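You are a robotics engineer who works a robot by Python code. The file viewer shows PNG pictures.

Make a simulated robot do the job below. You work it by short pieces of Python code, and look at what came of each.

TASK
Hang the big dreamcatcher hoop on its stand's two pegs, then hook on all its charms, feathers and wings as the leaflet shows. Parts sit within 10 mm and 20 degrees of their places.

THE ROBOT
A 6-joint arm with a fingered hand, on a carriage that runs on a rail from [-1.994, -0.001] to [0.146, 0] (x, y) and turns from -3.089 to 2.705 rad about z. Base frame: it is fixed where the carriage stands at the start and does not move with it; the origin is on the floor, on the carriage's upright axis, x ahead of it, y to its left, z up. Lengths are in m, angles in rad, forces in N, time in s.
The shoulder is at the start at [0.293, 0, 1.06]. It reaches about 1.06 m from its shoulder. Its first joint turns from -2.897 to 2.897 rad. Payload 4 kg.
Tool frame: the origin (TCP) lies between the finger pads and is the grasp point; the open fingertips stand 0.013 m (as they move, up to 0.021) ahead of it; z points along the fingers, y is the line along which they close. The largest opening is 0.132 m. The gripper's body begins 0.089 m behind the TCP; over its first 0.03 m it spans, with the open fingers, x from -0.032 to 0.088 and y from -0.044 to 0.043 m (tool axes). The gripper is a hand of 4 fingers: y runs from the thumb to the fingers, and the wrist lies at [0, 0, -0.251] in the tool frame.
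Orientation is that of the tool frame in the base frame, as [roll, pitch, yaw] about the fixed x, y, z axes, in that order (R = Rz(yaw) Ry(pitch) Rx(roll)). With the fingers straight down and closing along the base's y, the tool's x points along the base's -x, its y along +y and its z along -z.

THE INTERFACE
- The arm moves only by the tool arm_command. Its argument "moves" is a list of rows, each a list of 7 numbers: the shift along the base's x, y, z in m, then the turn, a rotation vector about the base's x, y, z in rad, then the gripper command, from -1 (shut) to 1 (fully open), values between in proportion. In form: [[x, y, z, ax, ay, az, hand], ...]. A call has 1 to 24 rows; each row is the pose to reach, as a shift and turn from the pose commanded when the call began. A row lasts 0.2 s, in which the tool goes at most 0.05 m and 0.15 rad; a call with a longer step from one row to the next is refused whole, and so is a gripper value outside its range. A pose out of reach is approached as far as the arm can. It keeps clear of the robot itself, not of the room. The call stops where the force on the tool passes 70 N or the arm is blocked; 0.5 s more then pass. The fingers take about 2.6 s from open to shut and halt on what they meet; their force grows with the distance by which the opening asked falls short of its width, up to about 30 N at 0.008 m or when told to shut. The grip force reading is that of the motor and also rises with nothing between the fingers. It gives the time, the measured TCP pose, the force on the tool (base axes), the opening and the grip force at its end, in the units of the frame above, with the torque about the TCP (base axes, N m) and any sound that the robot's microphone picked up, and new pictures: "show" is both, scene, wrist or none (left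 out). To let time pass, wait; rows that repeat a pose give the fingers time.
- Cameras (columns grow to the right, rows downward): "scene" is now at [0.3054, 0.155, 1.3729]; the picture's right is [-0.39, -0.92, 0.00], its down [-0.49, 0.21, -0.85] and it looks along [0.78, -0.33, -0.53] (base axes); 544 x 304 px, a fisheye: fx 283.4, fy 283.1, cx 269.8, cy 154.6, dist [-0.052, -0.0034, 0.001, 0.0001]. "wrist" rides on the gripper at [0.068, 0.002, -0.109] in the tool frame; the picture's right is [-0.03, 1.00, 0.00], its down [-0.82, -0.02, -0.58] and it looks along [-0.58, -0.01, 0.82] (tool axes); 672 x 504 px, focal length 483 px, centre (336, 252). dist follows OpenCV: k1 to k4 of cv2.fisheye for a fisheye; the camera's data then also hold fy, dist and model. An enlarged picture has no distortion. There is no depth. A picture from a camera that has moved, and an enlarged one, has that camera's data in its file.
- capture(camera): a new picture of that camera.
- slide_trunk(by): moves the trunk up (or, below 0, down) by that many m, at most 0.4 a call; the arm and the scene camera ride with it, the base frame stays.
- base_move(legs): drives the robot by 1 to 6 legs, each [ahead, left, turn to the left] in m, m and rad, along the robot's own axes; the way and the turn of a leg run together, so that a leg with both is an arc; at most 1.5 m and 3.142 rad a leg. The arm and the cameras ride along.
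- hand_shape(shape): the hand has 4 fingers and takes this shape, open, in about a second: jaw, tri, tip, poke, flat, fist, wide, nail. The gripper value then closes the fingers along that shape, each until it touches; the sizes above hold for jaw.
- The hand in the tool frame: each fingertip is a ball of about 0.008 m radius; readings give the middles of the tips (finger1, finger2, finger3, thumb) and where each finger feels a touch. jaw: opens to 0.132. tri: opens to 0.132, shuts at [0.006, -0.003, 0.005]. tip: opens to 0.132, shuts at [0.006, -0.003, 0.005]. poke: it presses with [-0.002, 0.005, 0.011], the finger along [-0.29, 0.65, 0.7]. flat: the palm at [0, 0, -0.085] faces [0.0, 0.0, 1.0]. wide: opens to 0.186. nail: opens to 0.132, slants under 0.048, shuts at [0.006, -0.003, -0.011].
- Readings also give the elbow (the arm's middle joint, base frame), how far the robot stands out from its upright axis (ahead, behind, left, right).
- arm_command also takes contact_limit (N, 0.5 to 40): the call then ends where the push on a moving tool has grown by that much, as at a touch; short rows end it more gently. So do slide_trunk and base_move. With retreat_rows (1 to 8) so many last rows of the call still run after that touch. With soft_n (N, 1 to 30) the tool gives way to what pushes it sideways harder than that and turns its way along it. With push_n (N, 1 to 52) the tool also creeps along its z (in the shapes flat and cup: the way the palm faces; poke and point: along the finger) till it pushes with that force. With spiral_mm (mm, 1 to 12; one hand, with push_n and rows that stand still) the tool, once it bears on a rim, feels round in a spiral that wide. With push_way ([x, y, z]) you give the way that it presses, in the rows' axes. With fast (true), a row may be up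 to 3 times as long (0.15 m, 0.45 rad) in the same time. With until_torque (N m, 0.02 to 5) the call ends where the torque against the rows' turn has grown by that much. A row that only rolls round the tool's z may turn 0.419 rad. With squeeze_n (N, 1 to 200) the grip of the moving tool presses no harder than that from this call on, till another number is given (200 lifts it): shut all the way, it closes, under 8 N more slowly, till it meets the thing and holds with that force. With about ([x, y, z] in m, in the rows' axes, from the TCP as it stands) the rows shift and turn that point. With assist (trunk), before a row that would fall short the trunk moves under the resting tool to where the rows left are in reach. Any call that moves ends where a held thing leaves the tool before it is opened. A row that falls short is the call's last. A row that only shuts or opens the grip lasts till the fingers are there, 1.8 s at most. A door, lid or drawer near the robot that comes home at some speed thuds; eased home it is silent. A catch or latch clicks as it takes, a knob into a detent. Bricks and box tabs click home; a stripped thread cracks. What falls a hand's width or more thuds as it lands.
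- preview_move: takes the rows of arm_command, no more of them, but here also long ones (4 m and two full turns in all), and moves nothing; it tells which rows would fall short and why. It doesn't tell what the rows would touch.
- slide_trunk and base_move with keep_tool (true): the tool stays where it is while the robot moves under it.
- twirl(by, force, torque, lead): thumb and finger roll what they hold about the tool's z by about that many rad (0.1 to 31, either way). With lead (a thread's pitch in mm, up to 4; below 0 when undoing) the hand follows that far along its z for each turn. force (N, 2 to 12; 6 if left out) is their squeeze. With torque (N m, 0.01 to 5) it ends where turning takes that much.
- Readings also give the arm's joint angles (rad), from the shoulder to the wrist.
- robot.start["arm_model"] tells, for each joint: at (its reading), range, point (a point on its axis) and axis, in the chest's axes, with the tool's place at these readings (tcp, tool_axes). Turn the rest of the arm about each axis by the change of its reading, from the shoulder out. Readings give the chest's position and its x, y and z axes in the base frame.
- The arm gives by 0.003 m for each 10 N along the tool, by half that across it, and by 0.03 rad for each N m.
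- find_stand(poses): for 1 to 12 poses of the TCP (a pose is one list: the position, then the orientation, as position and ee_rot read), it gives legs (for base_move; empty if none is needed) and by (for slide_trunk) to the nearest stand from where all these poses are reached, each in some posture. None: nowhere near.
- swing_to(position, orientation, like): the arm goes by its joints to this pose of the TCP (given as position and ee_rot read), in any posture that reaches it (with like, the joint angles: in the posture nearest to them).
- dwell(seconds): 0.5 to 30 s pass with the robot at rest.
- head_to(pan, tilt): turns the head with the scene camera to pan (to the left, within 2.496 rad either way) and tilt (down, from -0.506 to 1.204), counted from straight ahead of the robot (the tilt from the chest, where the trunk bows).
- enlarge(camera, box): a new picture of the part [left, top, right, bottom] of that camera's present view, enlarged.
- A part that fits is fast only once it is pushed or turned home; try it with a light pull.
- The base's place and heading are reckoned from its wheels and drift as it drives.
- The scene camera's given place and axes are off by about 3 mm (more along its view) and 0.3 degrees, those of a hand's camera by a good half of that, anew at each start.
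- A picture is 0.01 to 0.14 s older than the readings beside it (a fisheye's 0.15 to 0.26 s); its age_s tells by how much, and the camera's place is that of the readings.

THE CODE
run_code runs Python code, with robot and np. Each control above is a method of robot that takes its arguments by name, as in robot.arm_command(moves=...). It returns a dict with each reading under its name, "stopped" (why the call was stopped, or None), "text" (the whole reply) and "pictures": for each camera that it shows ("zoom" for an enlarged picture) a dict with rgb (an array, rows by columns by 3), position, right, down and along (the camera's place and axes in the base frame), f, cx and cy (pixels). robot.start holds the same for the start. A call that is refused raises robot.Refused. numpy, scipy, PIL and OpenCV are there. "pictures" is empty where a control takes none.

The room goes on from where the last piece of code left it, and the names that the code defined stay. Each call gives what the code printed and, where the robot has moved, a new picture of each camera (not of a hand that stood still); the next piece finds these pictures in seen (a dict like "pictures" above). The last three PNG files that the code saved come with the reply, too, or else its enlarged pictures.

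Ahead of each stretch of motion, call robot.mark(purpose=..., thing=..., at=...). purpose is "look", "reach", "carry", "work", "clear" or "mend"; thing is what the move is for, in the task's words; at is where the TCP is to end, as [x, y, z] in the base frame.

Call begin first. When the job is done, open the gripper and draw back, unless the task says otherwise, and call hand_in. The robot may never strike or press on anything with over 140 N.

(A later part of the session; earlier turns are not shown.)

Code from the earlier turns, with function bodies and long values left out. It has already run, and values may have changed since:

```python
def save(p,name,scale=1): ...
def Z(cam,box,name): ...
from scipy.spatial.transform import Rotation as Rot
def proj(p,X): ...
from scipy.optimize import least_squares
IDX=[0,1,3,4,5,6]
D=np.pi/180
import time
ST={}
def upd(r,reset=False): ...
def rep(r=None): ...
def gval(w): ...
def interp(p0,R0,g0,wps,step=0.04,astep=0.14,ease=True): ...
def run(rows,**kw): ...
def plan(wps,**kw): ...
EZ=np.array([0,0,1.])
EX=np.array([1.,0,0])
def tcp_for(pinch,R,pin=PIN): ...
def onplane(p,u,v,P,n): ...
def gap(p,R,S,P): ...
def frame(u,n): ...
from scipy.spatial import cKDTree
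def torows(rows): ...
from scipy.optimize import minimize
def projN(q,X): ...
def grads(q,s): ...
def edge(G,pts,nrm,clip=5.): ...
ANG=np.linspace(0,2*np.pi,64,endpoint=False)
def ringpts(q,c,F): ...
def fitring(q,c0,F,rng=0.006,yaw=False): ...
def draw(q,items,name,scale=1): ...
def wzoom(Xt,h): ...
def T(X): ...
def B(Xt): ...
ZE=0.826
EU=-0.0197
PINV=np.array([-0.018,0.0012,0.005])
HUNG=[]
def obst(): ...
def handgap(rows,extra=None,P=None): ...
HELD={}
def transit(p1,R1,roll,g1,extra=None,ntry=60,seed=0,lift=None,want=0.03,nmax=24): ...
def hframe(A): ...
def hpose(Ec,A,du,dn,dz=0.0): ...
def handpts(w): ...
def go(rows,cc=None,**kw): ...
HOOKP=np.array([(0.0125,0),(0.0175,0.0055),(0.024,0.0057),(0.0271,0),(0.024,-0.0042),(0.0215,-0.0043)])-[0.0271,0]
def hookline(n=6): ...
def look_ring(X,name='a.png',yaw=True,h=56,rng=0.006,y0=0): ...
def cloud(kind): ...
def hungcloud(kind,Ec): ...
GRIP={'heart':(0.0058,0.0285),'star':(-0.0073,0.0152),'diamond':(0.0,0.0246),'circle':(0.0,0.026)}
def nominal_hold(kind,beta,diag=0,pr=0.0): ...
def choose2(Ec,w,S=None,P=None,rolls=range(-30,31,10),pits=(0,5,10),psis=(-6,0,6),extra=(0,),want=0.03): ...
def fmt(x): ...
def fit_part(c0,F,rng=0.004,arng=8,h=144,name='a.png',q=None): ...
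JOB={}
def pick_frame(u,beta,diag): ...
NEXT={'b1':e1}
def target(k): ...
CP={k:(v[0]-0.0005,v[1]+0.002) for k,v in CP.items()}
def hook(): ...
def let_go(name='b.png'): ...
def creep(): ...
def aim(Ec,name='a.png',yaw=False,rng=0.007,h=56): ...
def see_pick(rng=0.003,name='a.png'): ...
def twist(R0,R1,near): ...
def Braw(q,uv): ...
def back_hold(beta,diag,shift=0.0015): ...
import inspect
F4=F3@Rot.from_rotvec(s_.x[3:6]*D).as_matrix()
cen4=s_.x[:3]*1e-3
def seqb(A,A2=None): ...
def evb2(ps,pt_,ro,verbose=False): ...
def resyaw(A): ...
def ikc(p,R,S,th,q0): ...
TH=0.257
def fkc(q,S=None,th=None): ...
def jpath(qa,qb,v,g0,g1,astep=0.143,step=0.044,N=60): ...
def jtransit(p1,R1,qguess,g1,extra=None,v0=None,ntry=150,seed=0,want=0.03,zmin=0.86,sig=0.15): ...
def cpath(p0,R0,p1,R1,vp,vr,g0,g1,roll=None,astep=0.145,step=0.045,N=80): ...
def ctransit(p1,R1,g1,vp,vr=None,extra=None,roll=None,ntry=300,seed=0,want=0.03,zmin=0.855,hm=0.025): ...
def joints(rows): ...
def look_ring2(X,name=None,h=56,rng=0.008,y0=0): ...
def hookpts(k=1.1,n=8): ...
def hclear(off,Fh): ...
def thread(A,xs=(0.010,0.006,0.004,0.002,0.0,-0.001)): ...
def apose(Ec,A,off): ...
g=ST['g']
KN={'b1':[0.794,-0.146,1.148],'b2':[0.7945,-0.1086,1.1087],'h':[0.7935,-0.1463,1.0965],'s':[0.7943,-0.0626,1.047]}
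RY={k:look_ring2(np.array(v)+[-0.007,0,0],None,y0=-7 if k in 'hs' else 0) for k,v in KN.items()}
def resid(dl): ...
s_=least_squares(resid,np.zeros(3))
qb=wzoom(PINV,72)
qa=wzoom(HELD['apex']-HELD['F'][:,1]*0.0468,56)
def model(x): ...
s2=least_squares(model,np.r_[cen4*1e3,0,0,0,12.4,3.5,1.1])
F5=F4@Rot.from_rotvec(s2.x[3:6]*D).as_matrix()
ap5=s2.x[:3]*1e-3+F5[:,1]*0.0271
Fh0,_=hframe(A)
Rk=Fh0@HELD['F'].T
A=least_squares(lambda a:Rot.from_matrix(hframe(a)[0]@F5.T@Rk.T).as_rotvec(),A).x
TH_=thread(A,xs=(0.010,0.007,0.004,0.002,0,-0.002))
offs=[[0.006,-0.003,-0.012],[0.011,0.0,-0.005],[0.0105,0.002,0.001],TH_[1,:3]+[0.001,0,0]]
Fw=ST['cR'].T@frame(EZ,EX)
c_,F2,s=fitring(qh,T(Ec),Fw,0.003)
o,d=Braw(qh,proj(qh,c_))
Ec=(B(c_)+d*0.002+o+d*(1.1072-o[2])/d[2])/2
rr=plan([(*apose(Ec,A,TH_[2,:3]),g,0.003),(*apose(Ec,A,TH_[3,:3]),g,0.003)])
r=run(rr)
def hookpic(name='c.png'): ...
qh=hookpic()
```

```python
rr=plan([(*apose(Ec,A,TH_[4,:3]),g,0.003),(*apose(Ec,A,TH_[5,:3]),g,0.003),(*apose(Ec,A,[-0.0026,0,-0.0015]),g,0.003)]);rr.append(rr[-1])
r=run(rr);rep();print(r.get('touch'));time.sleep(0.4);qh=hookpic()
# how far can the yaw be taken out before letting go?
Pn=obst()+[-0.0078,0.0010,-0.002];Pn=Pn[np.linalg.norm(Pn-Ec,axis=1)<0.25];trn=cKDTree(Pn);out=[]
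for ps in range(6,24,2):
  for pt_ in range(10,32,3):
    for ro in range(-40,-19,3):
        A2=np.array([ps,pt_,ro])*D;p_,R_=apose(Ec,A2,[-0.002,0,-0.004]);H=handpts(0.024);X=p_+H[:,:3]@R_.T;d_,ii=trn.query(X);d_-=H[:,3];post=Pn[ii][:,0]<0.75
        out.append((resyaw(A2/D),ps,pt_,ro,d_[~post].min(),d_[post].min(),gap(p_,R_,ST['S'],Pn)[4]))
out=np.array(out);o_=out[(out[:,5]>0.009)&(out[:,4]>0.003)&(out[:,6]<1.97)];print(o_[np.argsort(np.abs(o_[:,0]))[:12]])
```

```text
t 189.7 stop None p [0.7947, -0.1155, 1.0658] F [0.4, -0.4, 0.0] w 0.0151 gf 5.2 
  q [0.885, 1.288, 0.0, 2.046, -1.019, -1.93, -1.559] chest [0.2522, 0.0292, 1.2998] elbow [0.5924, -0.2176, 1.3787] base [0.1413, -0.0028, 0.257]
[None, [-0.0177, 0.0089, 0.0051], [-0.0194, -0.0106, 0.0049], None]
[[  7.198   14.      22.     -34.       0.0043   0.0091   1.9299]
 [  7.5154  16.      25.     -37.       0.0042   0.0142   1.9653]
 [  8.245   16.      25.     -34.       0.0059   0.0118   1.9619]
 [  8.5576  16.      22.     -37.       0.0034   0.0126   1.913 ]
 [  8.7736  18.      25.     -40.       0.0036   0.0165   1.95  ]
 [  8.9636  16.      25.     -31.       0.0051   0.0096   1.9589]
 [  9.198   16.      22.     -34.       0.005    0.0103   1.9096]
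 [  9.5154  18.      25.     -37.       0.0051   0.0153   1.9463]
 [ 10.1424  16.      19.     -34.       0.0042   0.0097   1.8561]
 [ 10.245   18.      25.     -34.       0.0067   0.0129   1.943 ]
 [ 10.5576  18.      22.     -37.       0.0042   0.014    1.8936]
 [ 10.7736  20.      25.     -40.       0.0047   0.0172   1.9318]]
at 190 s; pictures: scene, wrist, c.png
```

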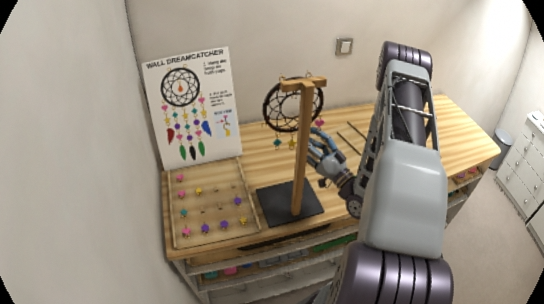

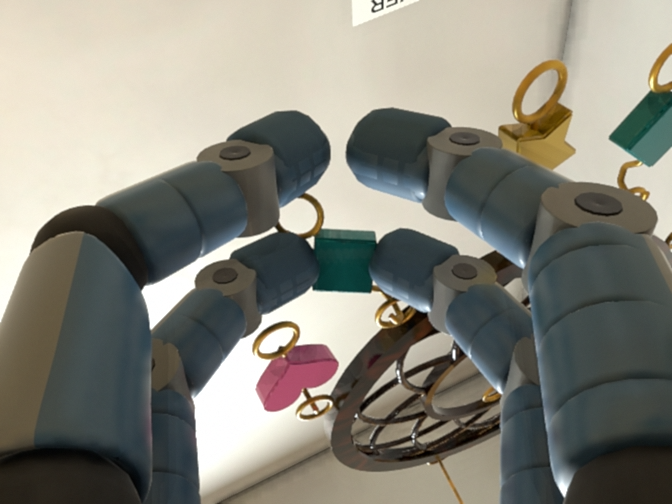

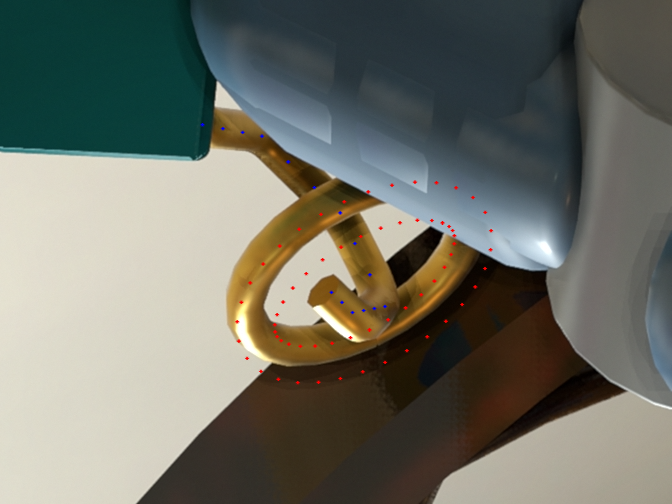

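```python
Fw=ST['cR'].T@frame(EZ,EX);c_,F2,s=fitring(qh,T(Ec),Fw,0.003);o,d=Braw(qh,proj(qh,c_));En=o+d*(Ec[2]-0.0005-o[2])/d[2];print(B(c_),s,En,En-Ec)
Ec=Ec+(En-Ec)*0.7
A2=np.array([17,22,-33])*D;p_,R_=apose(Ec,A2,[-0.0018,0,-0.004])
r=run(plan([(p_,R_,g,0.003)],astep=0.04)+[(p_,R_,g)]);rep()
robot.mark(purpose='clear',thing='diamond charm',at=list(map(float,p_-0.05*R_[:,2])))
go_=gval(0.027);r=run([(p_,R_,go_)]*2)
dr=-R_[:,2]+np.array([0,-0.12,0]);rr=[(p_+dr*d_,R_,go_) for d_ in (0.002,0.006,0.011,0.017,0.025,0.036,0.05)];print(handgap(rr,None,Pn))
r=run(rr);rep();time.sleep(1.0)
q=wzoom(T(Ec+[0,0,-0.026]),128);save(q,'a.png')
```

```text
[ 0.7887 -0.1073  1.1079] 0.7562160979504702 [ 0.7877 -0.1076  1.1061] [ 0.001  -0.0002 -0.0005]
t 191.2 stop None p [0.7944, -0.119, 1.0626] F [-0.6, -0.3, -0.2] w 0.0151 gf 5.0 
  q [0.881, 1.26, 0.0, 2.094, -0.956, -1.89, -1.595] chest [0.2523, 0.0292, 1.2997] elbow [0.5926, -0.2106, 1.3892] base [0.1413, -0.0028, 0.257]
[0.007  0.0058 0.0046 0.0033 0.0058 0.0126 0.0184]
t 194.1 stop None p [0.748, -0.1391, 1.0542] F [-0.1, -0.1, 1.3] w 0.0271 gf 0.0 
  q [1.007, 1.293, 0.0, 2.135, -1.105, -1.901, -1.677] chest [0.2522, 0.0292, 1.2998] elbow [0.5605, -0.2578, 1.3786] base [0.1413, -0.0028, 0.257]
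at 195 s; pictures: scene, wrist, a.png
```

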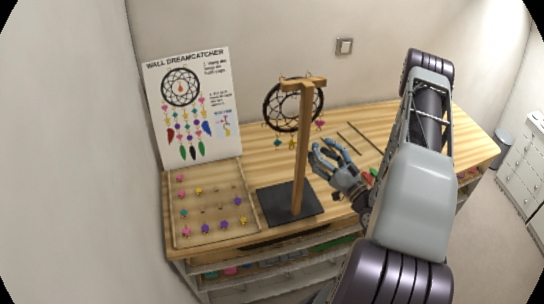

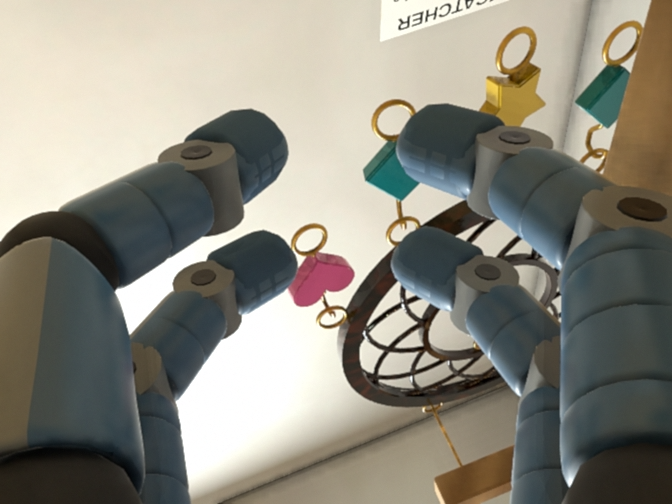

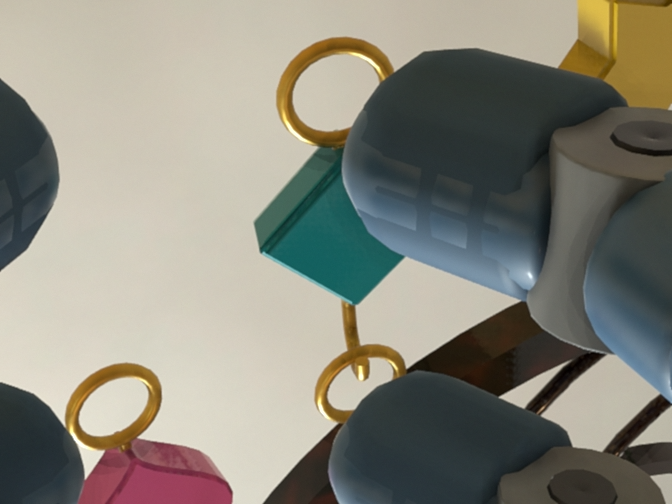

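```python
for nm,X,y0 in (('b2 diamond',Ec+[0,0,-0.051],15),('b1 heart',np.array([0.7865,-0.1459,1.0956]),-7),('b3 star',np.array([0.7873,-0.0615,1.046]),-7),('b4 diamond',np.array([0.788,-0.021,1.057]),0)):
    print(nm,end=' ');look_ring(X,'a.png' if nm[1]=='2' else None,y0=y0,rng=0.008)
q=wzoom(T(Ec+[0,0,-0.01]),56);save(q,'b.png');v=B(q['position'])-Ec;print(v,np.arctan2(-v[1],-v[0])/D)
```

```text
b2 diamond ring [ 0.7839 -0.1066  1.0525] vs [-0.0035  0.0009 -0.0028] yaw 8 score 0.80
b1 heart ring [ 0.7856 -0.1444  1.0917] vs [-0.0009  0.0015 -0.0039] yaw -8 score 0.98
b3 star ring [ 0.7832 -0.0638  1.0425] vs [-0.0041 -0.0023 -0.0035] yaw -6 score 0.95
b4 diamond ring [ 0.7845 -0.021   1.0536] vs [-0.0035  0.     -0.0034] yaw 0 score 0.89
[-0.1344 -0.0462 -0.1411] 18.966464131888486
at 195 s; pictures: a.png, b.png
```

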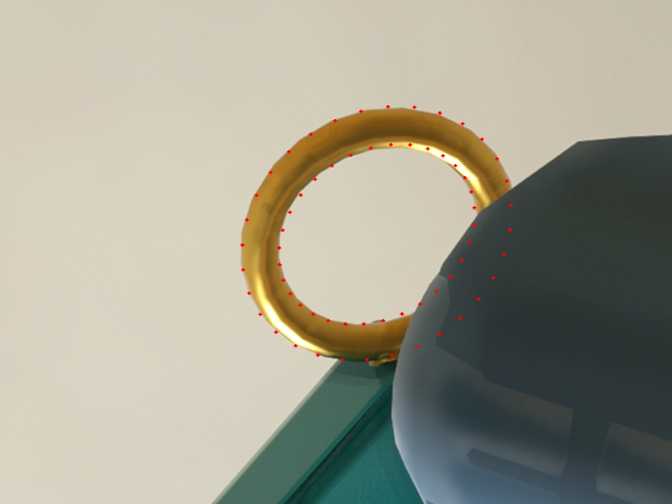

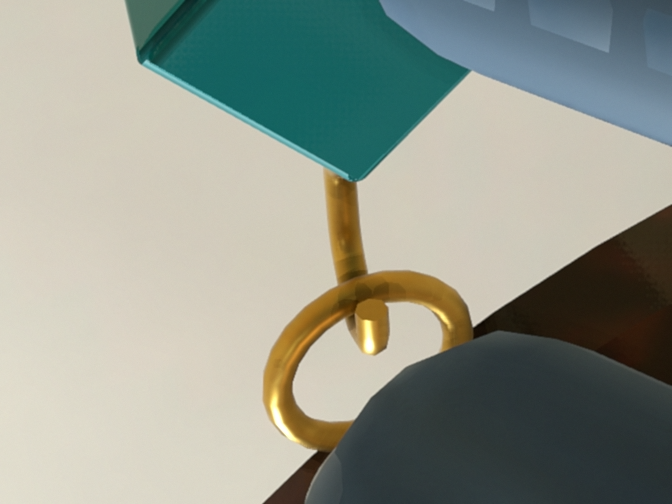

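```python
HUNG.append(hungcloud('diamond',[0.794,-0.1086,1.1087]));NEXT['b2']=np.array([0.794,-0.1083,1.0577])
s=robot.capture(camera='scene')['pictures']['scene'];Z('scene',[320,110,440,210],'a.png')
target('b4');print(JOB['Ec'])
Sl=np.array([0.3649,0.0595,1.1795])
for b in (30,36,42,48):
    nominal_hold('circle',b*D);res=choose2(JOB['Ec'],0.026,S=Sl,rolls=range(-30,31,10));print(b,fmt(res[0]) if res else None)
```

```text
[ 0.794  -0.0214  1.0574]
30 score 39.7 yaw 0 pitch 10 roll 0 extra yaw 0 | arm 0.029 fingers 0.0067 body 0.0098 bend 1.71
36 score 43.0 yaw 0 pitch 5 roll 0 extra yaw 0 | arm 0.031 fingers 0.0049 body 0.0100 bend 1.69
42 score 45.0 yaw 0 pitch 0 roll 0 extra yaw 0 | arm 0.032 fingers 0.0032 body 0.0099 bend 1.66
48 score 42.0 yaw 0 pitch 0 roll 0 extra yaw 0 | arm 0.034 fingers 0.0020 body 0.0099 bend 1.55
at 195 s; pictures: a.png
```

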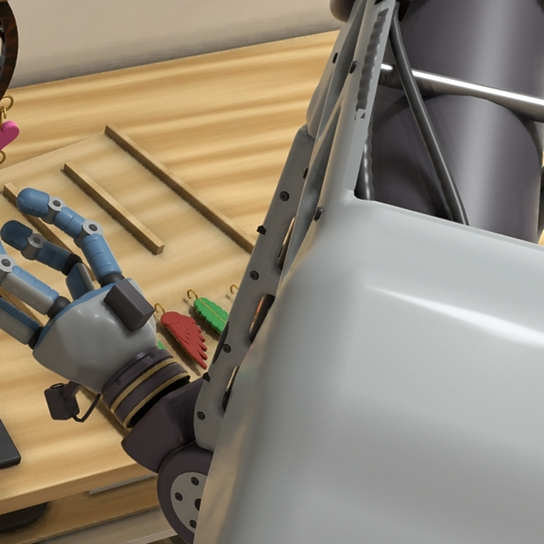

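```python
key,kind,beta='c3','circle',38
cen=np.array([*CP[key],ZE]);R=pick_frame(EX,beta*D,0);pin=cen+EX*GRIP[kind][0];w=0.039
JOB.update(key=key,kind=kind,beta=beta*D,diag=0.,cen=cen,w=w);HELD['name']='circle charm'
p1=tcp_for(pin+[0,0,0.028+0.12],R,PINV)
qa,_=ikc(ST['cp'],ST['cR'],ST['S'],TH,ST['q']);qb,e=ikc(p1,R,ST['S'],TH,[0.15,1.3,0,0.7,0.1,1.8,-0.2]);print(qa,qb,e)
ctl=np.array([[1.3,1.1,0,2.7,-0.9,-1.0,-1.2],[0.6,0.7,0,2.7,-0.3,0.0,-0.9],[0.0,0.5,0,2.0,0.0,0.8,-0.5]]);v0=np.array([(ctl[i]-(qa+(qb-qa)*(i+1)/4))[IDX] for i in range(3)])
t0=time.time();rows,cc,hh,Q,v=jtransit(p1,R,qb,gval(w),None,v0=v0,ntry=800,sig=0.14);print(time.time()-t0)
for r_,q_,h_ in zip(rows,Q,hh): print(r_[0].round(3),r_[1][:,2].round(2),q_.round(2),'%.3f'%h_)
print(robot.preview_move(moves=torows(rows[:24]))['text'])
```

```text
[ 0.9947  1.2982  0.      2.1316 -1.0912 -1.9096 -1.6768] [ 0.1448  1.1997  0.      1.1283  0.0692  1.474  -1.4888] 6.720706209640073e-11
code24:5: RuntimeWarning: invalid value encountered in arccos
  return np.array([boxd(S,E_,lat,0.046,0.045,P),cyld(E_,lat,0.056,0.05,P),min(segd(F,W,P)-0.045,segd(E_,F,P)-0.052),segd(W,W+0.12*R[:,2],P)-0.05,np.arccos(f@R[:,2]),np.linalg.norm(W-S)])
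19 rows score -0.0027 arm [0.0982 0.0885 0.0314 0.0311] hand mid 0.025 ends 0.029 0.066 z 0.936 joint margin 0.06 [[0.62, -0.34, 0.93, 0.2, -0.06, 0.43], [-0.47, -0.87, 0.89, 0.25, 0.44, 0.28], [-0.46, -0.45, 0.77, -0.14, -0.07, 0.6]]
40.84696960449219
[ 0.737 -0.152  1.044] [0.97 0.22 0.08] [ 1.03  1.26  0.    2.2  -1.04 -1.82 -1.63] 0.029
[ 0.726 -0.161  1.033] [ 0.99  0.17 -0.04] [ 1.06  1.21  0.    2.27 -0.98 -1.72 -1.58] 0.037
[ 0.714 -0.165  1.022] [ 0.98  0.13 -0.17] [ 1.07  1.16  0.    2.33 -0.93 -1.61 -1.53] 0.041
[ 0.703 -0.163  1.011] [ 0.95  0.11 -0.3 ] [ 1.06  1.11  0.    2.38 -0.87 -1.49 -1.49] 0.042
[ 0.691 -0.157  0.999] [ 0.9   0.1  -0.42] [ 1.04  1.06  0.    2.43 -0.81 -1.36 -1.45] 0.041
[ 0.679 -0.146  0.988] [ 0.83  0.1  -0.55] [ 1.    1.    0.    2.46 -0.75 -1.22 -1.41] 0.038
[ 0.667 -0.133  0.978] [ 0.74  0.11 -0.66] [ 0.95  0.95  0.    2.49 -0.7  -1.07 -1.38] 0.031
[ 0.656 -0.117  0.97 ] [ 0.64  0.11 -0.76] [ 0.88  0.89  0.    2.51 -0.64 -0.91 -1.34] 0.025
[ 0.646 -0.1    0.965] [ 0.53  0.11 -0.84] [ 0.8   0.84  0.    2.51 -0.58 -0.74 -1.31] 0.026
[ 0.638 -0.082  0.962] [ 0.41  0.1  -0.91] [ 0.71  0.8   0.    2.5  -0.53 -0.56 -1.28] 0.034
[ 0.633 -0.062  0.961] [ 0.28  0.08 -0.96] [ 0.6   0.76  0.    2.47 -0.48 -0.37 -1.25] 0.040
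[ 0.633 -0.041  0.964] [ 0.16  0.04 -0.99] [ 0.48  0.73  0.    2.42 -0.42 -0.17 -1.23] 0.035
[ 0.638 -0.016  0.969] [ 0.04 -0.02 -1.  ] [ 0.36  0.72  0.    2.34 -0.37  0.04 -1.21] 0.033
[0.651 0.013 0.974] [-0.08 -0.08 -0.99] [ 0.25  0.74  0.    2.23 -0.32  0.27 -1.19] 0.032
[0.671 0.046 0.979] [-0.2  -0.15 -0.97] [ 0.14  0.78  0.    2.07 -0.26  0.52 -1.19] 0.050
[0.701 0.077 0.98 ] [-0.32 -0.2  -0.93] [ 0.08  0.87  0.    1.86 -0.19  0.78 -1.22] 0.057
[0.738 0.099 0.979] [-0.44 -0.18 -0.88] [ 0.07  0.99  0.    1.59 -0.11  1.05 -1.28] 0.066
[0.774 0.109 0.981] [-0.55 -0.1  -0.83] [ 0.1   1.11  0.    1.34 -0.02  1.28 -1.38] 0.074
[0.803 0.109 0.989] [-0.62 -0.   -0.79] [ 0.14  1.2   0.    1.13  0.07  1.47 -1.49] 0.066
every row is in reach
fingertips at the last pose, as now bent (base frame): [[0.786, 0.13, 0.997], [0.813, 0.13, 0.974], [0.814, 0.086, 0.974], [0.786, 0.086, 0.997]]
at 195 s; pictures: scene, wrist
```

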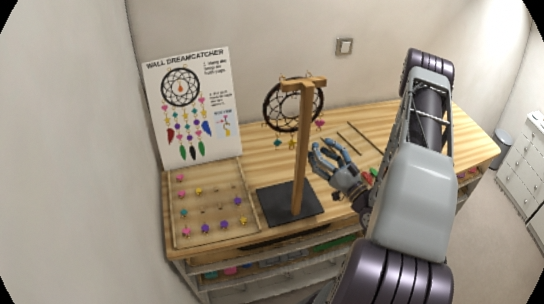

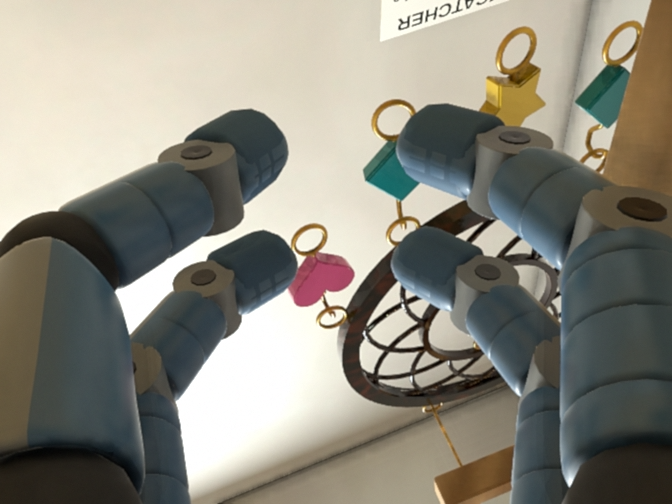

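```python
robot.mark(purpose='reach',thing='circle charm',at=list(map(float,tcp_for(pin,R,PINV))))
r=go(rows+rows[-1:],cc);rep()
assert not r['stopped'] and abs(ST['q'][5]-1.47)<0.1
r=robot.slide_trunk(by=-0.12);upd(r,True);rep();print(ST['cp']-(p1-[0,0,0.12]),Rot.from_matrix(ST['cR']@R.T).as_rotvec())
see_pick(0.008)
```

```text
t 200.1 stop None p [0.8061, 0.108, 0.9907] F [0.0, -0.4, 0.5] w 0.0385 gf 0.0 
  q [0.147, 1.199, 0.0, 1.126, 0.07, 1.477, -1.489] chest [0.2522, 0.0292, 1.2998] elbow [0.6616, 0.0754, 1.4189] base [0.1413, -0.0028, 0.257]
t 202.1 stop None p [0.8026, 0.1069, 0.8699] F [0.0, -0.2, -0.1] w 0.0385 gf 0.0 
  q [0.178, 0.988, 0.0, 1.648, 0.058, 1.173, -1.531] chest [0.3667, 0.0594, 1.1776] elbow [0.741, 0.0897, 1.3758] base [0.1412, -0.0028, 0.257]
[-0.0008 -0.0019  0.0009] [ 0.0036  0.0068 -0.0034]
part centre [0.8155 0.1095 0.826 ] moved [ 0.001  -0.0005  0.    ] angle 0.2 z by size 0.8241 scores 0.90 0.67
at 202 s; pictures: scene, wrist, 326_zoom.png
```

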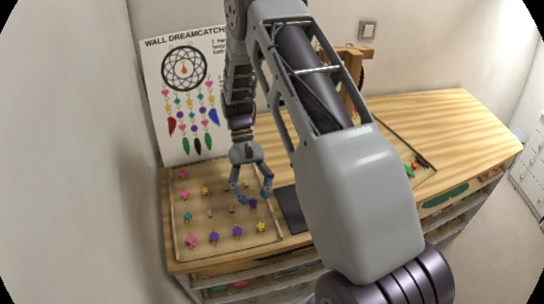

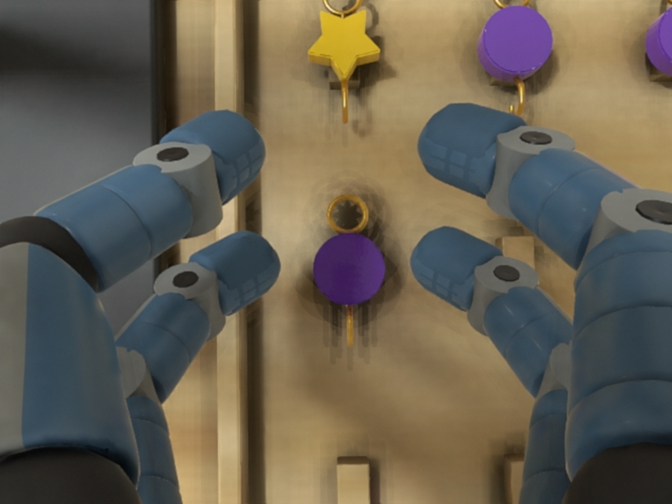

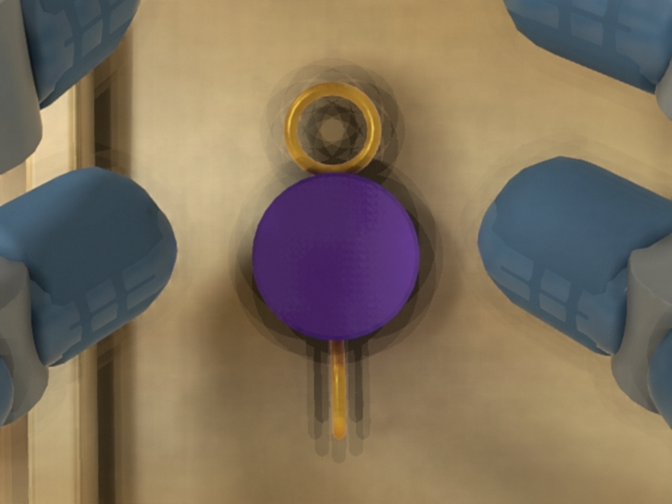

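```python
def fitdisc(q,c0,F,r0=0.0128,rng=0.002):
    px=q['f']/np.linalg.norm(c0-q['position'])*0.001;G=grads(q,max(1.2,0.2*px))
    def pts(x):
        P=c0+F[:,0]*x[0]*1e-3+F[:,1]*x[1]*1e-3+x[2]*1e-3*(np.outer(np.cos(ANG),F[:,0])+np.outer(np.sin(ANG),F[:,1]));uv,z=projN(q,P);t=np.roll(uv,-1,0)-np.roll(uv,1,0);t/=np.linalg.norm(t,axis=1)[:,None];return uv,np.c_[t[:,1],-t[:,0]]
    sc=lambda x:-edge(G,*pts(x),15.).mean()
    g_=np.arange(-rng*1e3,rng*1e3+.01,0.4);x=np.array(sorted((sc((i,j,r_)),i,j,r_) for i in g_ for j in g_ for r_ in (r0*1e3-0.4,r0*1e3,r0*1e3+0.4))[0][1:])
    x=minimize(sc,x,method='Nelder-Mead',options=dict(initial_simplex=np.r_[[x],x+np.eye(3)*0.2],xatol=0.01)).x
    return c0+F[:,0]*x[0]*1e-3+F[:,1]*x[1]*1e-3,x[2]*1e-3,-sc(x),pts(x)[0]
F=ST['cR'].T@frame(EX,EZ);c0=T(JOB['cen']+[0,0,0.0015]);q=wzoom(c0,112)
c,rad,s,uv=fitdisc(q,c0,F);print(B(c),rad,s,JOB['cen'])
tips=np.array(ST['r']['fingertips']);print(tips)
its=[(uv,(255,0,0)),(projN(q,[PINV])[0],(0,255,0))]
for tp in tips[1:3]:
    v_=tp-q['position'];v_/=np.linalg.norm(v_);a_=np.cross(v_,q['down']);a_/=np.linalg.norm(a_);b_=np.cross(v_,a_)
    its.append((projN(q,tp+[0,0.0012,0]+0.008*(np.outer(np.cos(ANG[::2]),a_)+np.outer(np.sin(ANG[::2]),b_)))[0],(255,255,0)))
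draw(q,its,'a.png')
```

```text
[0.8154 0.1096 0.8275] 0.012786379000132759 0.7804643017801466 [0.8155 0.1095 0.826 ]
[[ 0.0186  0.0267  0.006 ]
 [-0.0184  0.0273  0.006 ]
 [-0.0177 -0.0268  0.0048]
 [ 0.0174 -0.0291  0.0054]]
at 202 s; pictures: a.png
```

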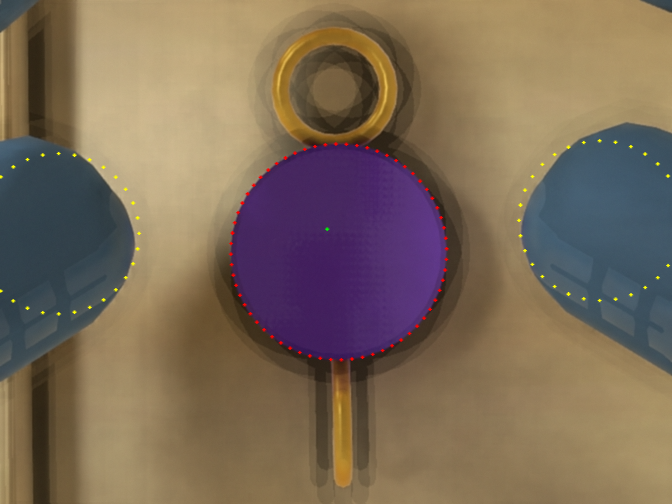

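```python
GRIP['circle']=(-0.0007,0.0256)
def prep_carry(lift=((0.02,-0.06,0.10),(0.04,0.03,-0.03)),roll=np.pi,A=None,ntry=60,**kw):
    kind=JOB['kind'];nominal_hold(kind,JOB['beta'],JOB['diag']);HELD['w']=GRIP[kind][1];HELD['pts']=np.c_[HELD['cloud'][::3],np.full(len(HELD['cloud'][::3]),0.002)]
    Ec=JOB['Ec']
    if A is None:
        x=choose2(Ec,HELD['w'],**{**dict(rolls=range(-30,31,5)),**kw})[0];print(fmt(x));assert x[5]>0.014;A=x[1:4]
    JOB['Ar']=JOB['Ai']=np.array(A,float)*D
    keep=ST['cp'],ST['cR'],ST['g'];R=pick_frame(JOB['u'],JOB['beta'],JOB['diag'])
    ST['cp'],ST['cR'],ST['g']=tcp_for(JOB['cen']+JOB['u']*GRIP[kind][0]+[0,0,0.02],R,PINV),R,gval(HELD['w'])
    try:
        p1,R1=hpose(Ec,JOB['Ai'],0.003,0.018);rows,cc,hh=transit(p1,R1,twist(R,R1,roll),ST['g'],HELD['pts'],lift=lift,ntry=ntry);JOB['from']=(ST['cp'],R)
    finally: ST['cp'],ST['cR'],ST['g']=keep
    assert hh[2:].min()>0.002 and cc[:,:4].min()>0.012;JOB['rows']=rows
def carry2():
    rows=JOB['rows'];p1,R1=hpose(JOB['Ec'],JOB['Ai'],0.003,0.018);n=len(rows)
    d0=ST['cp']-JOB['from'][0];r0=Rot.from_matrix(JOB['from'][1].T@ST['cR']).as_rotvec();d1=p1-rows[-1][0];r1=Rot.from_matrix(rows[-1][1].T@R1).as_rotvec()
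    rr=[(p+d0*(1-s)+d1*s,R@Rot.from_rotvec(r0*(1-s)+r1*s).as_matrix(),ST['g']) for (p,R,_),s in zip(rows,np.arange(1,n+1)/n)]
    prev=(ST['cp'],ST['cR']);out=[]
    for p,R,g in rr:
        if np.linalg.norm(p-prev[0])>0.0495 or Rot.from_matrix(R@prev[1].T).magnitude()>0.1495: out+=interp(*prev,g,[(p,R,g)])
        else: out.append((p,R,g))
        prev=(p,R)
    r=run(out+out[-1:] if len(out)!=24 else out);rep();print(r.get('touch'));assert not r['stopped']
    q,JOB['E']=aim(JOB['Ec'],'b.png',yaw=False)
def grab(squeeze=0.005,tol=0.0007,depth=0.0022,wdown=None):
    kind=JOB['kind'];g=ST['g'] if wdown is None else gval(wdown);R=pick_frame(JOB['u'],JOB['beta'],JOB['diag'])
    tgt=lambda:tcp_for(JOB['cen']+JOB['u']*GRIP[kind][0]+[0,0,-depth],R,PINV)
    robot.mark(purpose='reach',thing=HELD['name'],at=list(map(float,tgt())))
    tg=tgt();rows=[(tg+[0,0,d],R,g) for d in (0.016,0.006,0.001,0,0)];r=run(rows)
    for i in range(3):
        s,sh=see_pick(name=None);assert s>0.6
        e=tgt()-tg
        if abs(e@JOB['u'])<tol and np.linalg.norm(e)<0.0016: break
        tg=tgt();run([(tg,R,g)]*2)
    w=GRIP[kind][1]
    r=run([(tg,R,gval(w+0.003))]+[(tg,R,gval(w-squeeze))]*3,squeeze_n=5);print('touch',r.get('touch'),[t[1] for t in r['fingertips']],r['gripper_force'])
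    F=R.T@frame(JOB['u'],EZ);c0=T(JOB['cen']+JOB['u']*EU)
    t=r.get('touch')
    if not (t and t[1] and t[2]): print('NO TOUCH');fit_part(c0,F,0.008,15);return False
    robot.mark(purpose='carry',thing=HELD['name'],at=list(map(float,JOB['Ec']+[0.018,0,-0.04])))
    r=run([(tg+[0,0,d],R,ST['g']) for d in (0.004,0.012,0.022)])
    q,c,x,F2,s,sh=fit_part(c0,F,0.003,8);JOB['moved']=F.T@(c-c0);print('in hand: eye moved (r,u,n)',JOB['moved'].round(4),'angle %.1f twist %.0f scores %.2f %.2f'%(*x,s,sh),r.get('touch'),'t',r['t'])
    HELD.update(F=F2,apex=c+F2[:,1]*0.0468,kind=kind,w=w);HELD['cloud']=HELD['apex']+cloud(kind)[::2]@F2.T;HELD['pts']=np.c_[HELD['cloud'][::3],np.full(len(HELD['cloud'][::3]),0.002)]
    t=r.get('touch');return bool(t and t[1] and t[2]) and s>0.5 and np.abs(JOB['moved']).max()<0.0035 and abs(x[0])<9
prep_carry()
ok=grab(wdown=0.035);print(ok)
for i in range(2):
    time.sleep(1.0);print('creep',creep())
```

```text
score 43.0 yaw 0 pitch 5 roll 0 extra yaw 0 | arm 0.033 fingers 0.0049 body 0.0100 bend 1.65
22 rows; arm gaps [0.033  0.0389 0.0397 0.077 ] bend 1.17..1.64 reach 0.668 hand gap mid 0.028 ends 0.044 0.012 via [[-0.03, -0.06, 0.02], [0.08, 0.09, -0.03]]
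part centre [0.8149 0.1091 0.826 ] moved [-0.0007 -0.0004  0.    ] angle 0.2 z by size 0.8245 scores 0.91 0.79
touch [None, [-0.0176, 0.013, 0.0068], [-0.0166, -0.0134, 0.0069], None] [0.018, 0.0201, -0.019, -0.0178] 0.0
in hand: eye moved (r,u,n) [-0.0004 -0.001  -0.0008] angle -0.2 twist -0 scores 0.87 0.75 [None, [-0.0173, 0.0129, 0.0076], [-0.0168, -0.0138, 0.0059], None] t 206.4
True
creep 0.0008168542072365533
creep -0.0034643248222819244
at 207 s; pictures: scene, wrist, a.png
```

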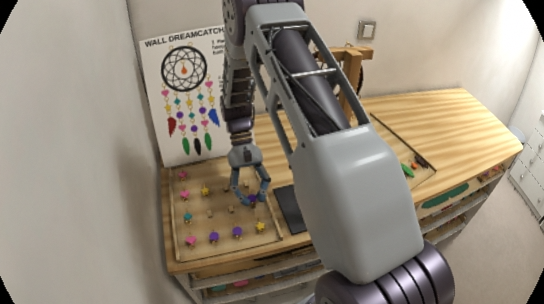

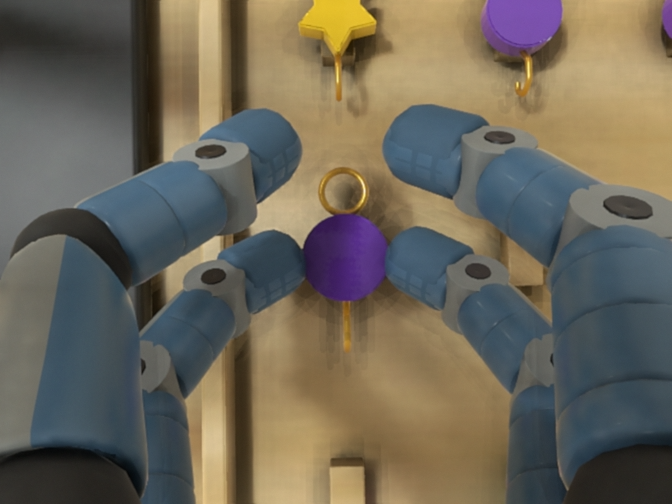

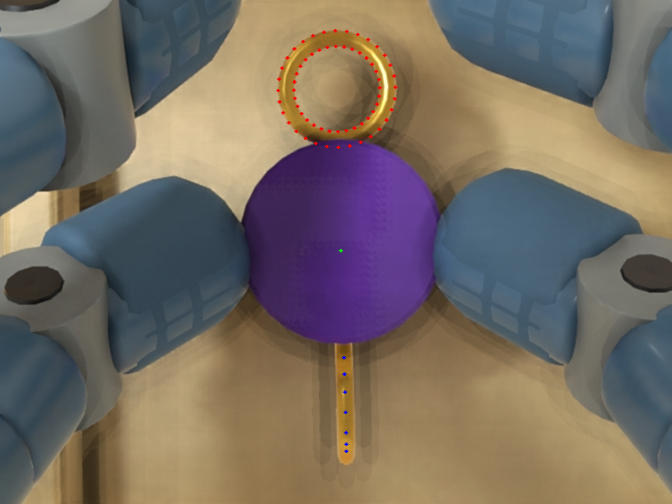

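```python
carry2();hook()
```

```text
t 211.4 stop None p [0.828, -0.0178, 1.0248] F [-0.8, -0.6, 0.1] w 0.0203 gf 0.1 
  q [0.377, 0.866, 0.0, 1.452, -0.091, 1.644, 1.487] chest [0.3666, 0.0594, 1.1777] elbow [0.716, 0.0187, 1.4216] base [0.1413, -0.0028, 0.257]
[None, [-0.0183, 0.0135, 0.0062], [-0.0182, -0.0132, 0.0054], None]
hook shift 0.3 0.0 0.2 eye [ 0.7917 -0.0233  1.0563] vs exp [-0.0023 -0.0019 -0.0011] scores 0.91 1.20 | apex-eye (r,u,n) [0.0022 0.0023 0.0203]
hook shift 0.0 0.0 0.2 eye [ 0.7905 -0.0232  1.0561] vs exp [-0.0013  0.0001 -0.0003] scores 0.92 1.16 | apex-eye (r,u,n) [-0.0001  0.0024  0.0098]
hook shift 0.1 -0.0 0.2 eye [ 0.7906 -0.0228  1.0562] vs exp [0.0001 0.0004 0.0001] scores 0.82 1.22 | apex-eye (r,u,n) [-0.0002 -0.0019 -0.0021]
at 214 s; pictures: scene, wrist, b.png, c.png
```

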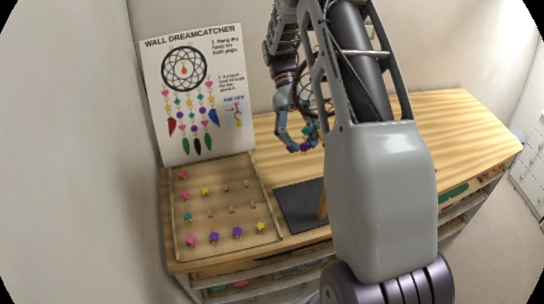

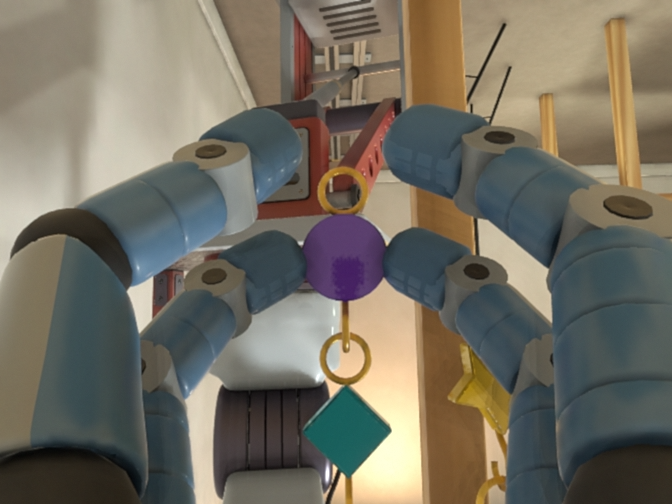

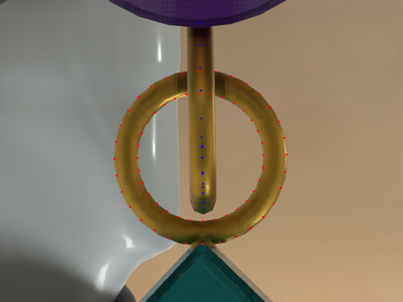

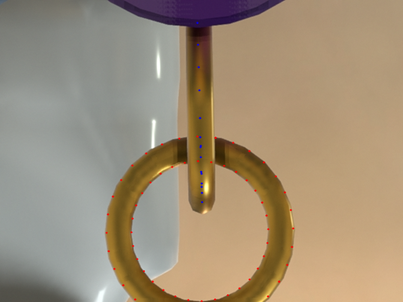

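```python
let_go()
```

```text
t 217.3 stop None p [0.8414, -0.022, 1.0132] F [0.1, -0.1, -0.6] w 0.0327 gf 0.1 
  q [0.377, 0.911, 0.0, 1.389, -0.093, 1.665, 1.482] chest [0.3667, 0.0594, 1.1776] elbow [0.7241, 0.0175, 1.4041] base [0.1413, -0.0028, 0.257]
ring [ 0.7893 -0.0227  1.0058] vs [-0.0013  0.0001  0.0007] yaw -0 score 0.94
view yaw 0
at 217 s; pictures: scene, wrist, b.png
```

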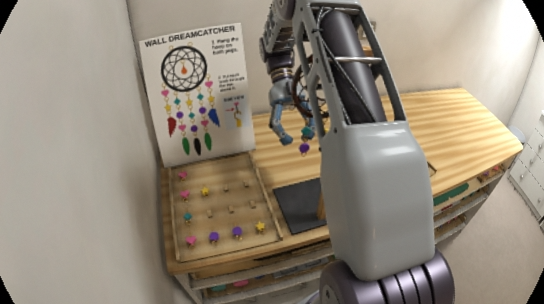

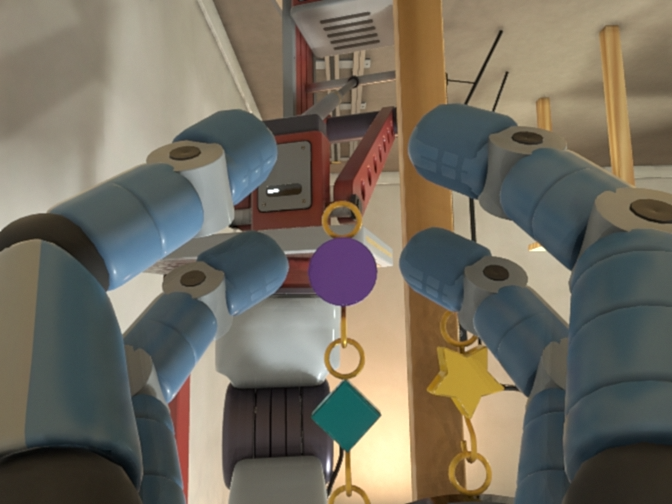

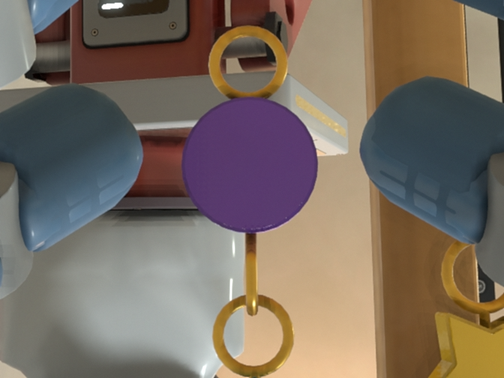

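```python
target('b3');print(JOB['Ec']);GRIP['diamond']=(0.0,0.0177)
for b in (30,36,42,48):
  for dg in (31,41):
    nominal_hold('diamond',b*D,dg*D);res=choose2(JOB['Ec'],0.0177,rolls=range(-30,31,5));print(b,dg,fmt(res[0]) if res else None)
```

```text
[ 0.794  -0.0626  1.047 ]
30 31 score 32.7 yaw 6 pitch 10 roll -5 extra yaw 0 | arm 0.029 fingers 0.0020 body 0.0095 bend 1.69
30 41 score 27.2 yaw 6 pitch 10 roll 5 extra yaw 0 | arm 0.030 fingers -0.0001 body 0.0096 bend 1.69
36 31 score 37.3 yaw 0 pitch 10 roll -5 extra yaw 0 | arm 0.039 fingers 0.0021 body 0.0094 bend 1.62
36 41 score 29.4 yaw 0 pitch 10 roll 0 extra yaw 0 | arm 0.039 fingers -0.0009 body 0.0094 bend 1.64
42 31 score 36.0 yaw 0 pitch 5 roll -10 extra yaw 0 | arm 0.044 fingers 0.0013 body 0.0090 bend 1.62
42 41 score 28.8 yaw 0 pitch 0 roll 0 extra yaw 0 | arm 0.029 fingers -0.0019 body 0.0091 bend 1.69
48 31 score 34.4 yaw 0 pitch 0 roll -15 extra yaw 0 | arm 0.046 fingers 0.0005 body 0.0086 bend 1.61
48 41 score 28.5 yaw 0 pitch 0 roll 0 extra yaw 0 | arm 0.050 fingers -0.0025 body 0.0091 bend 1.59
at 217 s; pictures: none, as the robot has not moved
```

```python
for b in (22,26,30,34):
  for dg in (33,40):
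    nominal_hold('diamond',b*D,dg*D);res=choose2(JOB['Ec'],0.0177,rolls=range(-15,31,5),pits=(10,15,20),psis=(0,4));print(b,dg,fmt(res[0]) if res else None)
nominal_hold('diamond',30*D,40*D);A=np.array([0,15,0])*D;P=obst();tr=cKDTree(P)
for pose,ww in ((hpose(JOB['Ec'],A,0.003,0.0085),0.0157),(hpose(JOB['Ec'],A,0.0015,-0.0015),0.0157),(hpose(JOB['Ec'],A,0,-0.001,-0.0044),0.025)):
    H=handpts(ww);X=pose[0]+H[:,:3]@pose[1].T;d,ii=tr.query(X);d-=H[:,3];k=d.argmin();print('%.4f'%d[k],H[k],P[ii[k]]-JOB['Ec'])
```

```text
22 33 score 34.8 yaw 4 pitch 20 roll 0 extra yaw 0 | arm 0.030 fingers 0.0038 body 0.0091 bend 1.67
22 40 score 31.7 yaw 4 pitch 20 roll 0 extra yaw 0 | arm 0.031 fingers 0.0019 body 0.0091 bend 1.69
26 33 score 37.0 yaw 0 pitch 20 roll 0 extra yaw 0 | arm 0.032 fingers 0.0030 body 0.0091 bend 1.62
26 40 score 31.3 yaw 0 pitch 20 roll 0 extra yaw 0 | arm 0.033 fingers 0.0011 body 0.0091 bend 1.65
30 33 score 37.0 yaw 0 pitch 15 roll 0 extra yaw 0 | arm 0.033 fingers 0.0023 body 0.0093 bend 1.64
30 40 score 31.0 yaw 0 pitch 15 roll 0 extra yaw 0 | arm 0.034 fingers 0.0003 body 0.0093 bend 1.66
34 33 score 37.1 yaw 0 pitch 10 roll 0 extra yaw 0 | arm 0.034 fingers 0.0017 body 0.0094 bend 1.65
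34 40 score 30.9 yaw 0 pitch 10 roll 0 extra yaw 0 | arm 0.033 fingers -0.0004 body 0.0094 bend 1.67
0.0061 [-0.018   0.0158  0.005   0.0095] [ 0.     -0.007  -0.0056]
-0.0002 [-0.018   0.0201 -0.0013  0.0095] [ 0.     -0.007  -0.0056]
0.0036 [-0.018   0.0248 -0.0013  0.0095] [ 0.     -0.007  -0.0056]
at 217 s; pictures: none, as the robot has not moved
```

```python
GRIP['diamond']=(-0.0012,0.0177)
def go_pick(key,kind,beta,diag=0,roll=-np.pi,lift=((0.01,0.15,-0.10),(0.02,-0.04,0.06)),wopen=None,ntry=60):
    cen=np.array([*CP[key],ZE]);R=pick_frame(EX,beta*D,diag*D);pin=cen+EX*GRIP[kind][0];w=wopen or max(GRIP[kind][1],0.022)+0.012
    JOB.update(key=key,kind=kind,beta=beta*D,diag=diag*D,cen=cen,w=w);HELD['name']=kind+' charm'
    rows,cc,hh=transit(tcp_for(pin+[0,0,0.028],R,PINV),R,twist(ST['cR'],R,roll),gval(w),lift=lift,ntry=ntry);assert hh.min()>0.008
    robot.mark(purpose='reach',thing=HELD['name'],at=list(map(float,tcp_for(pin,R,PINV))))
    r=go(rows+rows[-1:] if len(rows)!=24 else rows,cc);rep();assert not r['stopped'];return see_pick(0.007)
print(go_pick('d1','diamond',28,31,wopen=0.032))
prep_carry(A=(0,17,0))
```

```text
19 rows; arm gaps [0.0553 0.0646 0.0381 0.0845] bend 0.87..1.61 reach 0.656 hand gap mid 0.039 ends 0.018 0.036 via [[-0.06, 0.4, -0.18], [-0.0, -0.08, 0.04]]
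t 221.4 stop None p [0.8017, 0.3097, 0.8668] F [-0.4, -1.3, 0.0] w 0.033 gf 0.0 
  q [-0.084, 0.913, 0.0, 1.751, 0.489, 0.862, -1.084] chest [0.3666, 0.0594, 1.1776] elbow [0.705, 0.1806, 1.4049] base [0.1413, -0.0028, 0.257]
part centre [0.8134 0.3008 0.826 ] moved [-0.0011 -0.0012  0.    ] angle 0.1 z by size 0.8272 scores 0.89 0.59
(np.float64(0.8923593089646338), np.float64(0.5887979644145618))
23 rows; arm gaps [0.0414 0.0499 0.0348 0.0819] bend 0.88..1.62 reach 0.660 hand gap mid 0.021 ends 0.042 0.012 via [[-0.01, -0.02, 0.01], [0.07, 0.14, -0.07]]
at 221 s; pictures: scene, wrist, 355_zoom.png
```

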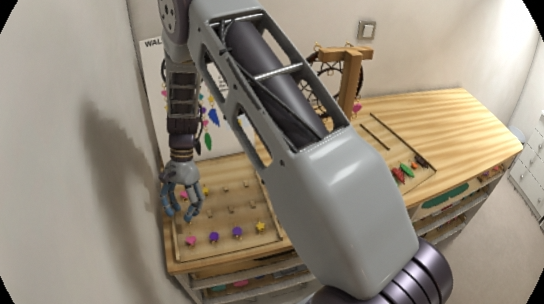

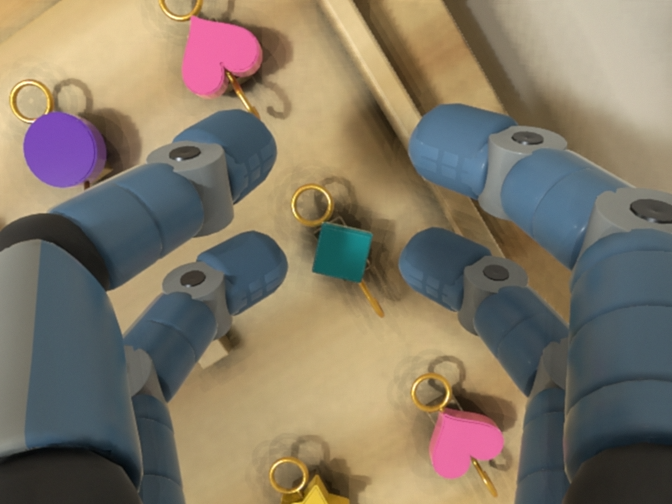

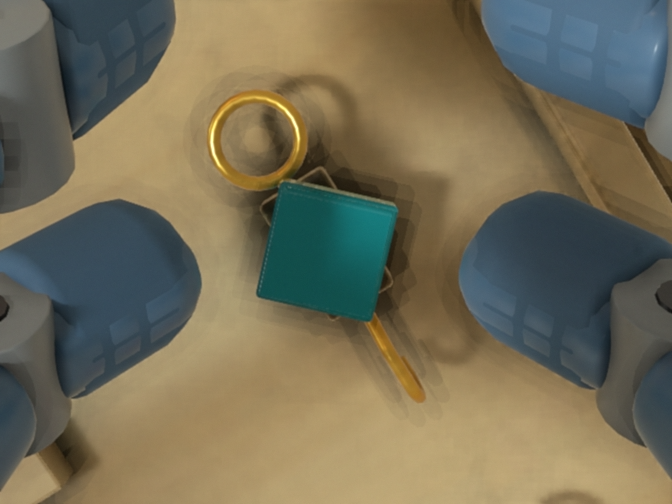

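```python
src=inspect.getsource(see_pick).replace("JOB['cen']=cen;","JOB['zs']=B(c)[2];JOB['cen']=cen;");exec(src)
def grab(squeeze=0.005,tol=0.0007,depth=0.0022,wdown=None,rng=0.003,arng=8):
    kind=JOB['kind'];g=ST['g'] if wdown is None else gval(wdown);R=pick_frame(JOB['u'],JOB['beta'],JOB['diag'])
    tgt=lambda:tcp_for(JOB['cen']+JOB['u']*GRIP[kind][0]+[0,0,-depth],R,PINV)
    robot.mark(purpose='reach',thing=HELD['name'],at=list(map(float,tgt())))
    tg=tgt();rows=[(tg+[0,0,d],R,g) for d in (0.016,0.006,0.001,0,0)];r=run(rows)
    for i in range(3):
        s,sh=see_pick(name=None);assert s>0.6
        e=tgt()-tg
        if abs(e@JOB['u'])<tol and np.linalg.norm(e)<0.0016: break
        tg=tgt();run([(tg,R,g)]*2)
    w=GRIP[kind][1];print('force',r['contact_force'],r.get('touch'))
    r=run([(tg,R,gval(w+0.003))]+[(tg,R,gval(w-squeeze))]*3,squeeze_n=5);print('touch',r.get('touch'),[t[1] for t in r['fingertips']],r['gripper_force'])
    F=R.T@frame(JOB['u'],EZ);c0=T(JOB['cen']+JOB['u']*EU+[0,0,JOB['zs']-ZE])
    t=r.get('touch')
    if not (t and t[1] and t[2]): print('NO TOUCH');fit_part(c0,F,0.008,15);return False
    robot.mark(purpose='carry',thing=HELD['name'],at=list(map(float,JOB['Ec']+[0.018,0,-0.04])))
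    r=run([(tg+[0,0,d],R,ST['g']) for d in (0.004,0.012,0.022)])
    q,c,x,F2,s,sh=fit_part(c0,F,rng,arng)
    if s<0.8: print('ring partly hidden; by size n',(c-c0)@F[:,2]);c=onplane(q,*proj(q,c),c0,F[:,2])
    JOB['moved']=F.T@(c-c0);print('in hand: eye moved (r,u,n)',JOB['moved'].round(4),'angle %.1f twist %.0f scores %.2f %.2f'%(*x,s,sh),r.get('touch'),'t',r['t'])
    HELD.update(F=F2,apex=c+F2[:,1]*0.0468,kind=kind,w=w);HELD['cloud']=HELD['apex']+cloud(kind)[::2]@F2.T;HELD['pts']=np.c_[HELD['cloud'][::3],np.full(len(HELD['cloud'][::3]),0.002)]
    t=r.get('touch');return bool(t and t[1] and t[2]) and s>0.5 and np.abs(JOB['moved']).max()<rng+0.0005 and abs(x[0])<arng+1
ok=grab(wdown=0.030,rng=0.005,arng=14,tol=0.0012);print(ok)
```

```text
part centre [0.8127 0.3004 0.826 ] moved [-0.0007 -0.0004  0.    ] angle 0.5 z by size 0.8261 scores 0.94 0.70
force [0.1, 0.3, -0.8] None
touch [None, [-0.0168, 0.0093, 0.0049], [-0.0191, -0.0086, 0.0035], None] [0.0084, 0.0162, -0.0146, -0.0099] 5.2
ring partly hidden; by size n -0.0018836254476705349
in hand: eye moved (r,u,n) [0.0016 0.0003 0.    ] angle -4.5 twist -4 scores 0.68 0.54 [None, [-0.0179, 0.01, 0.0056], [-0.0191, -0.0094, 0.005], None] t 225.6
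True
at 226 s; pictures: scene, wrist, a.png
```

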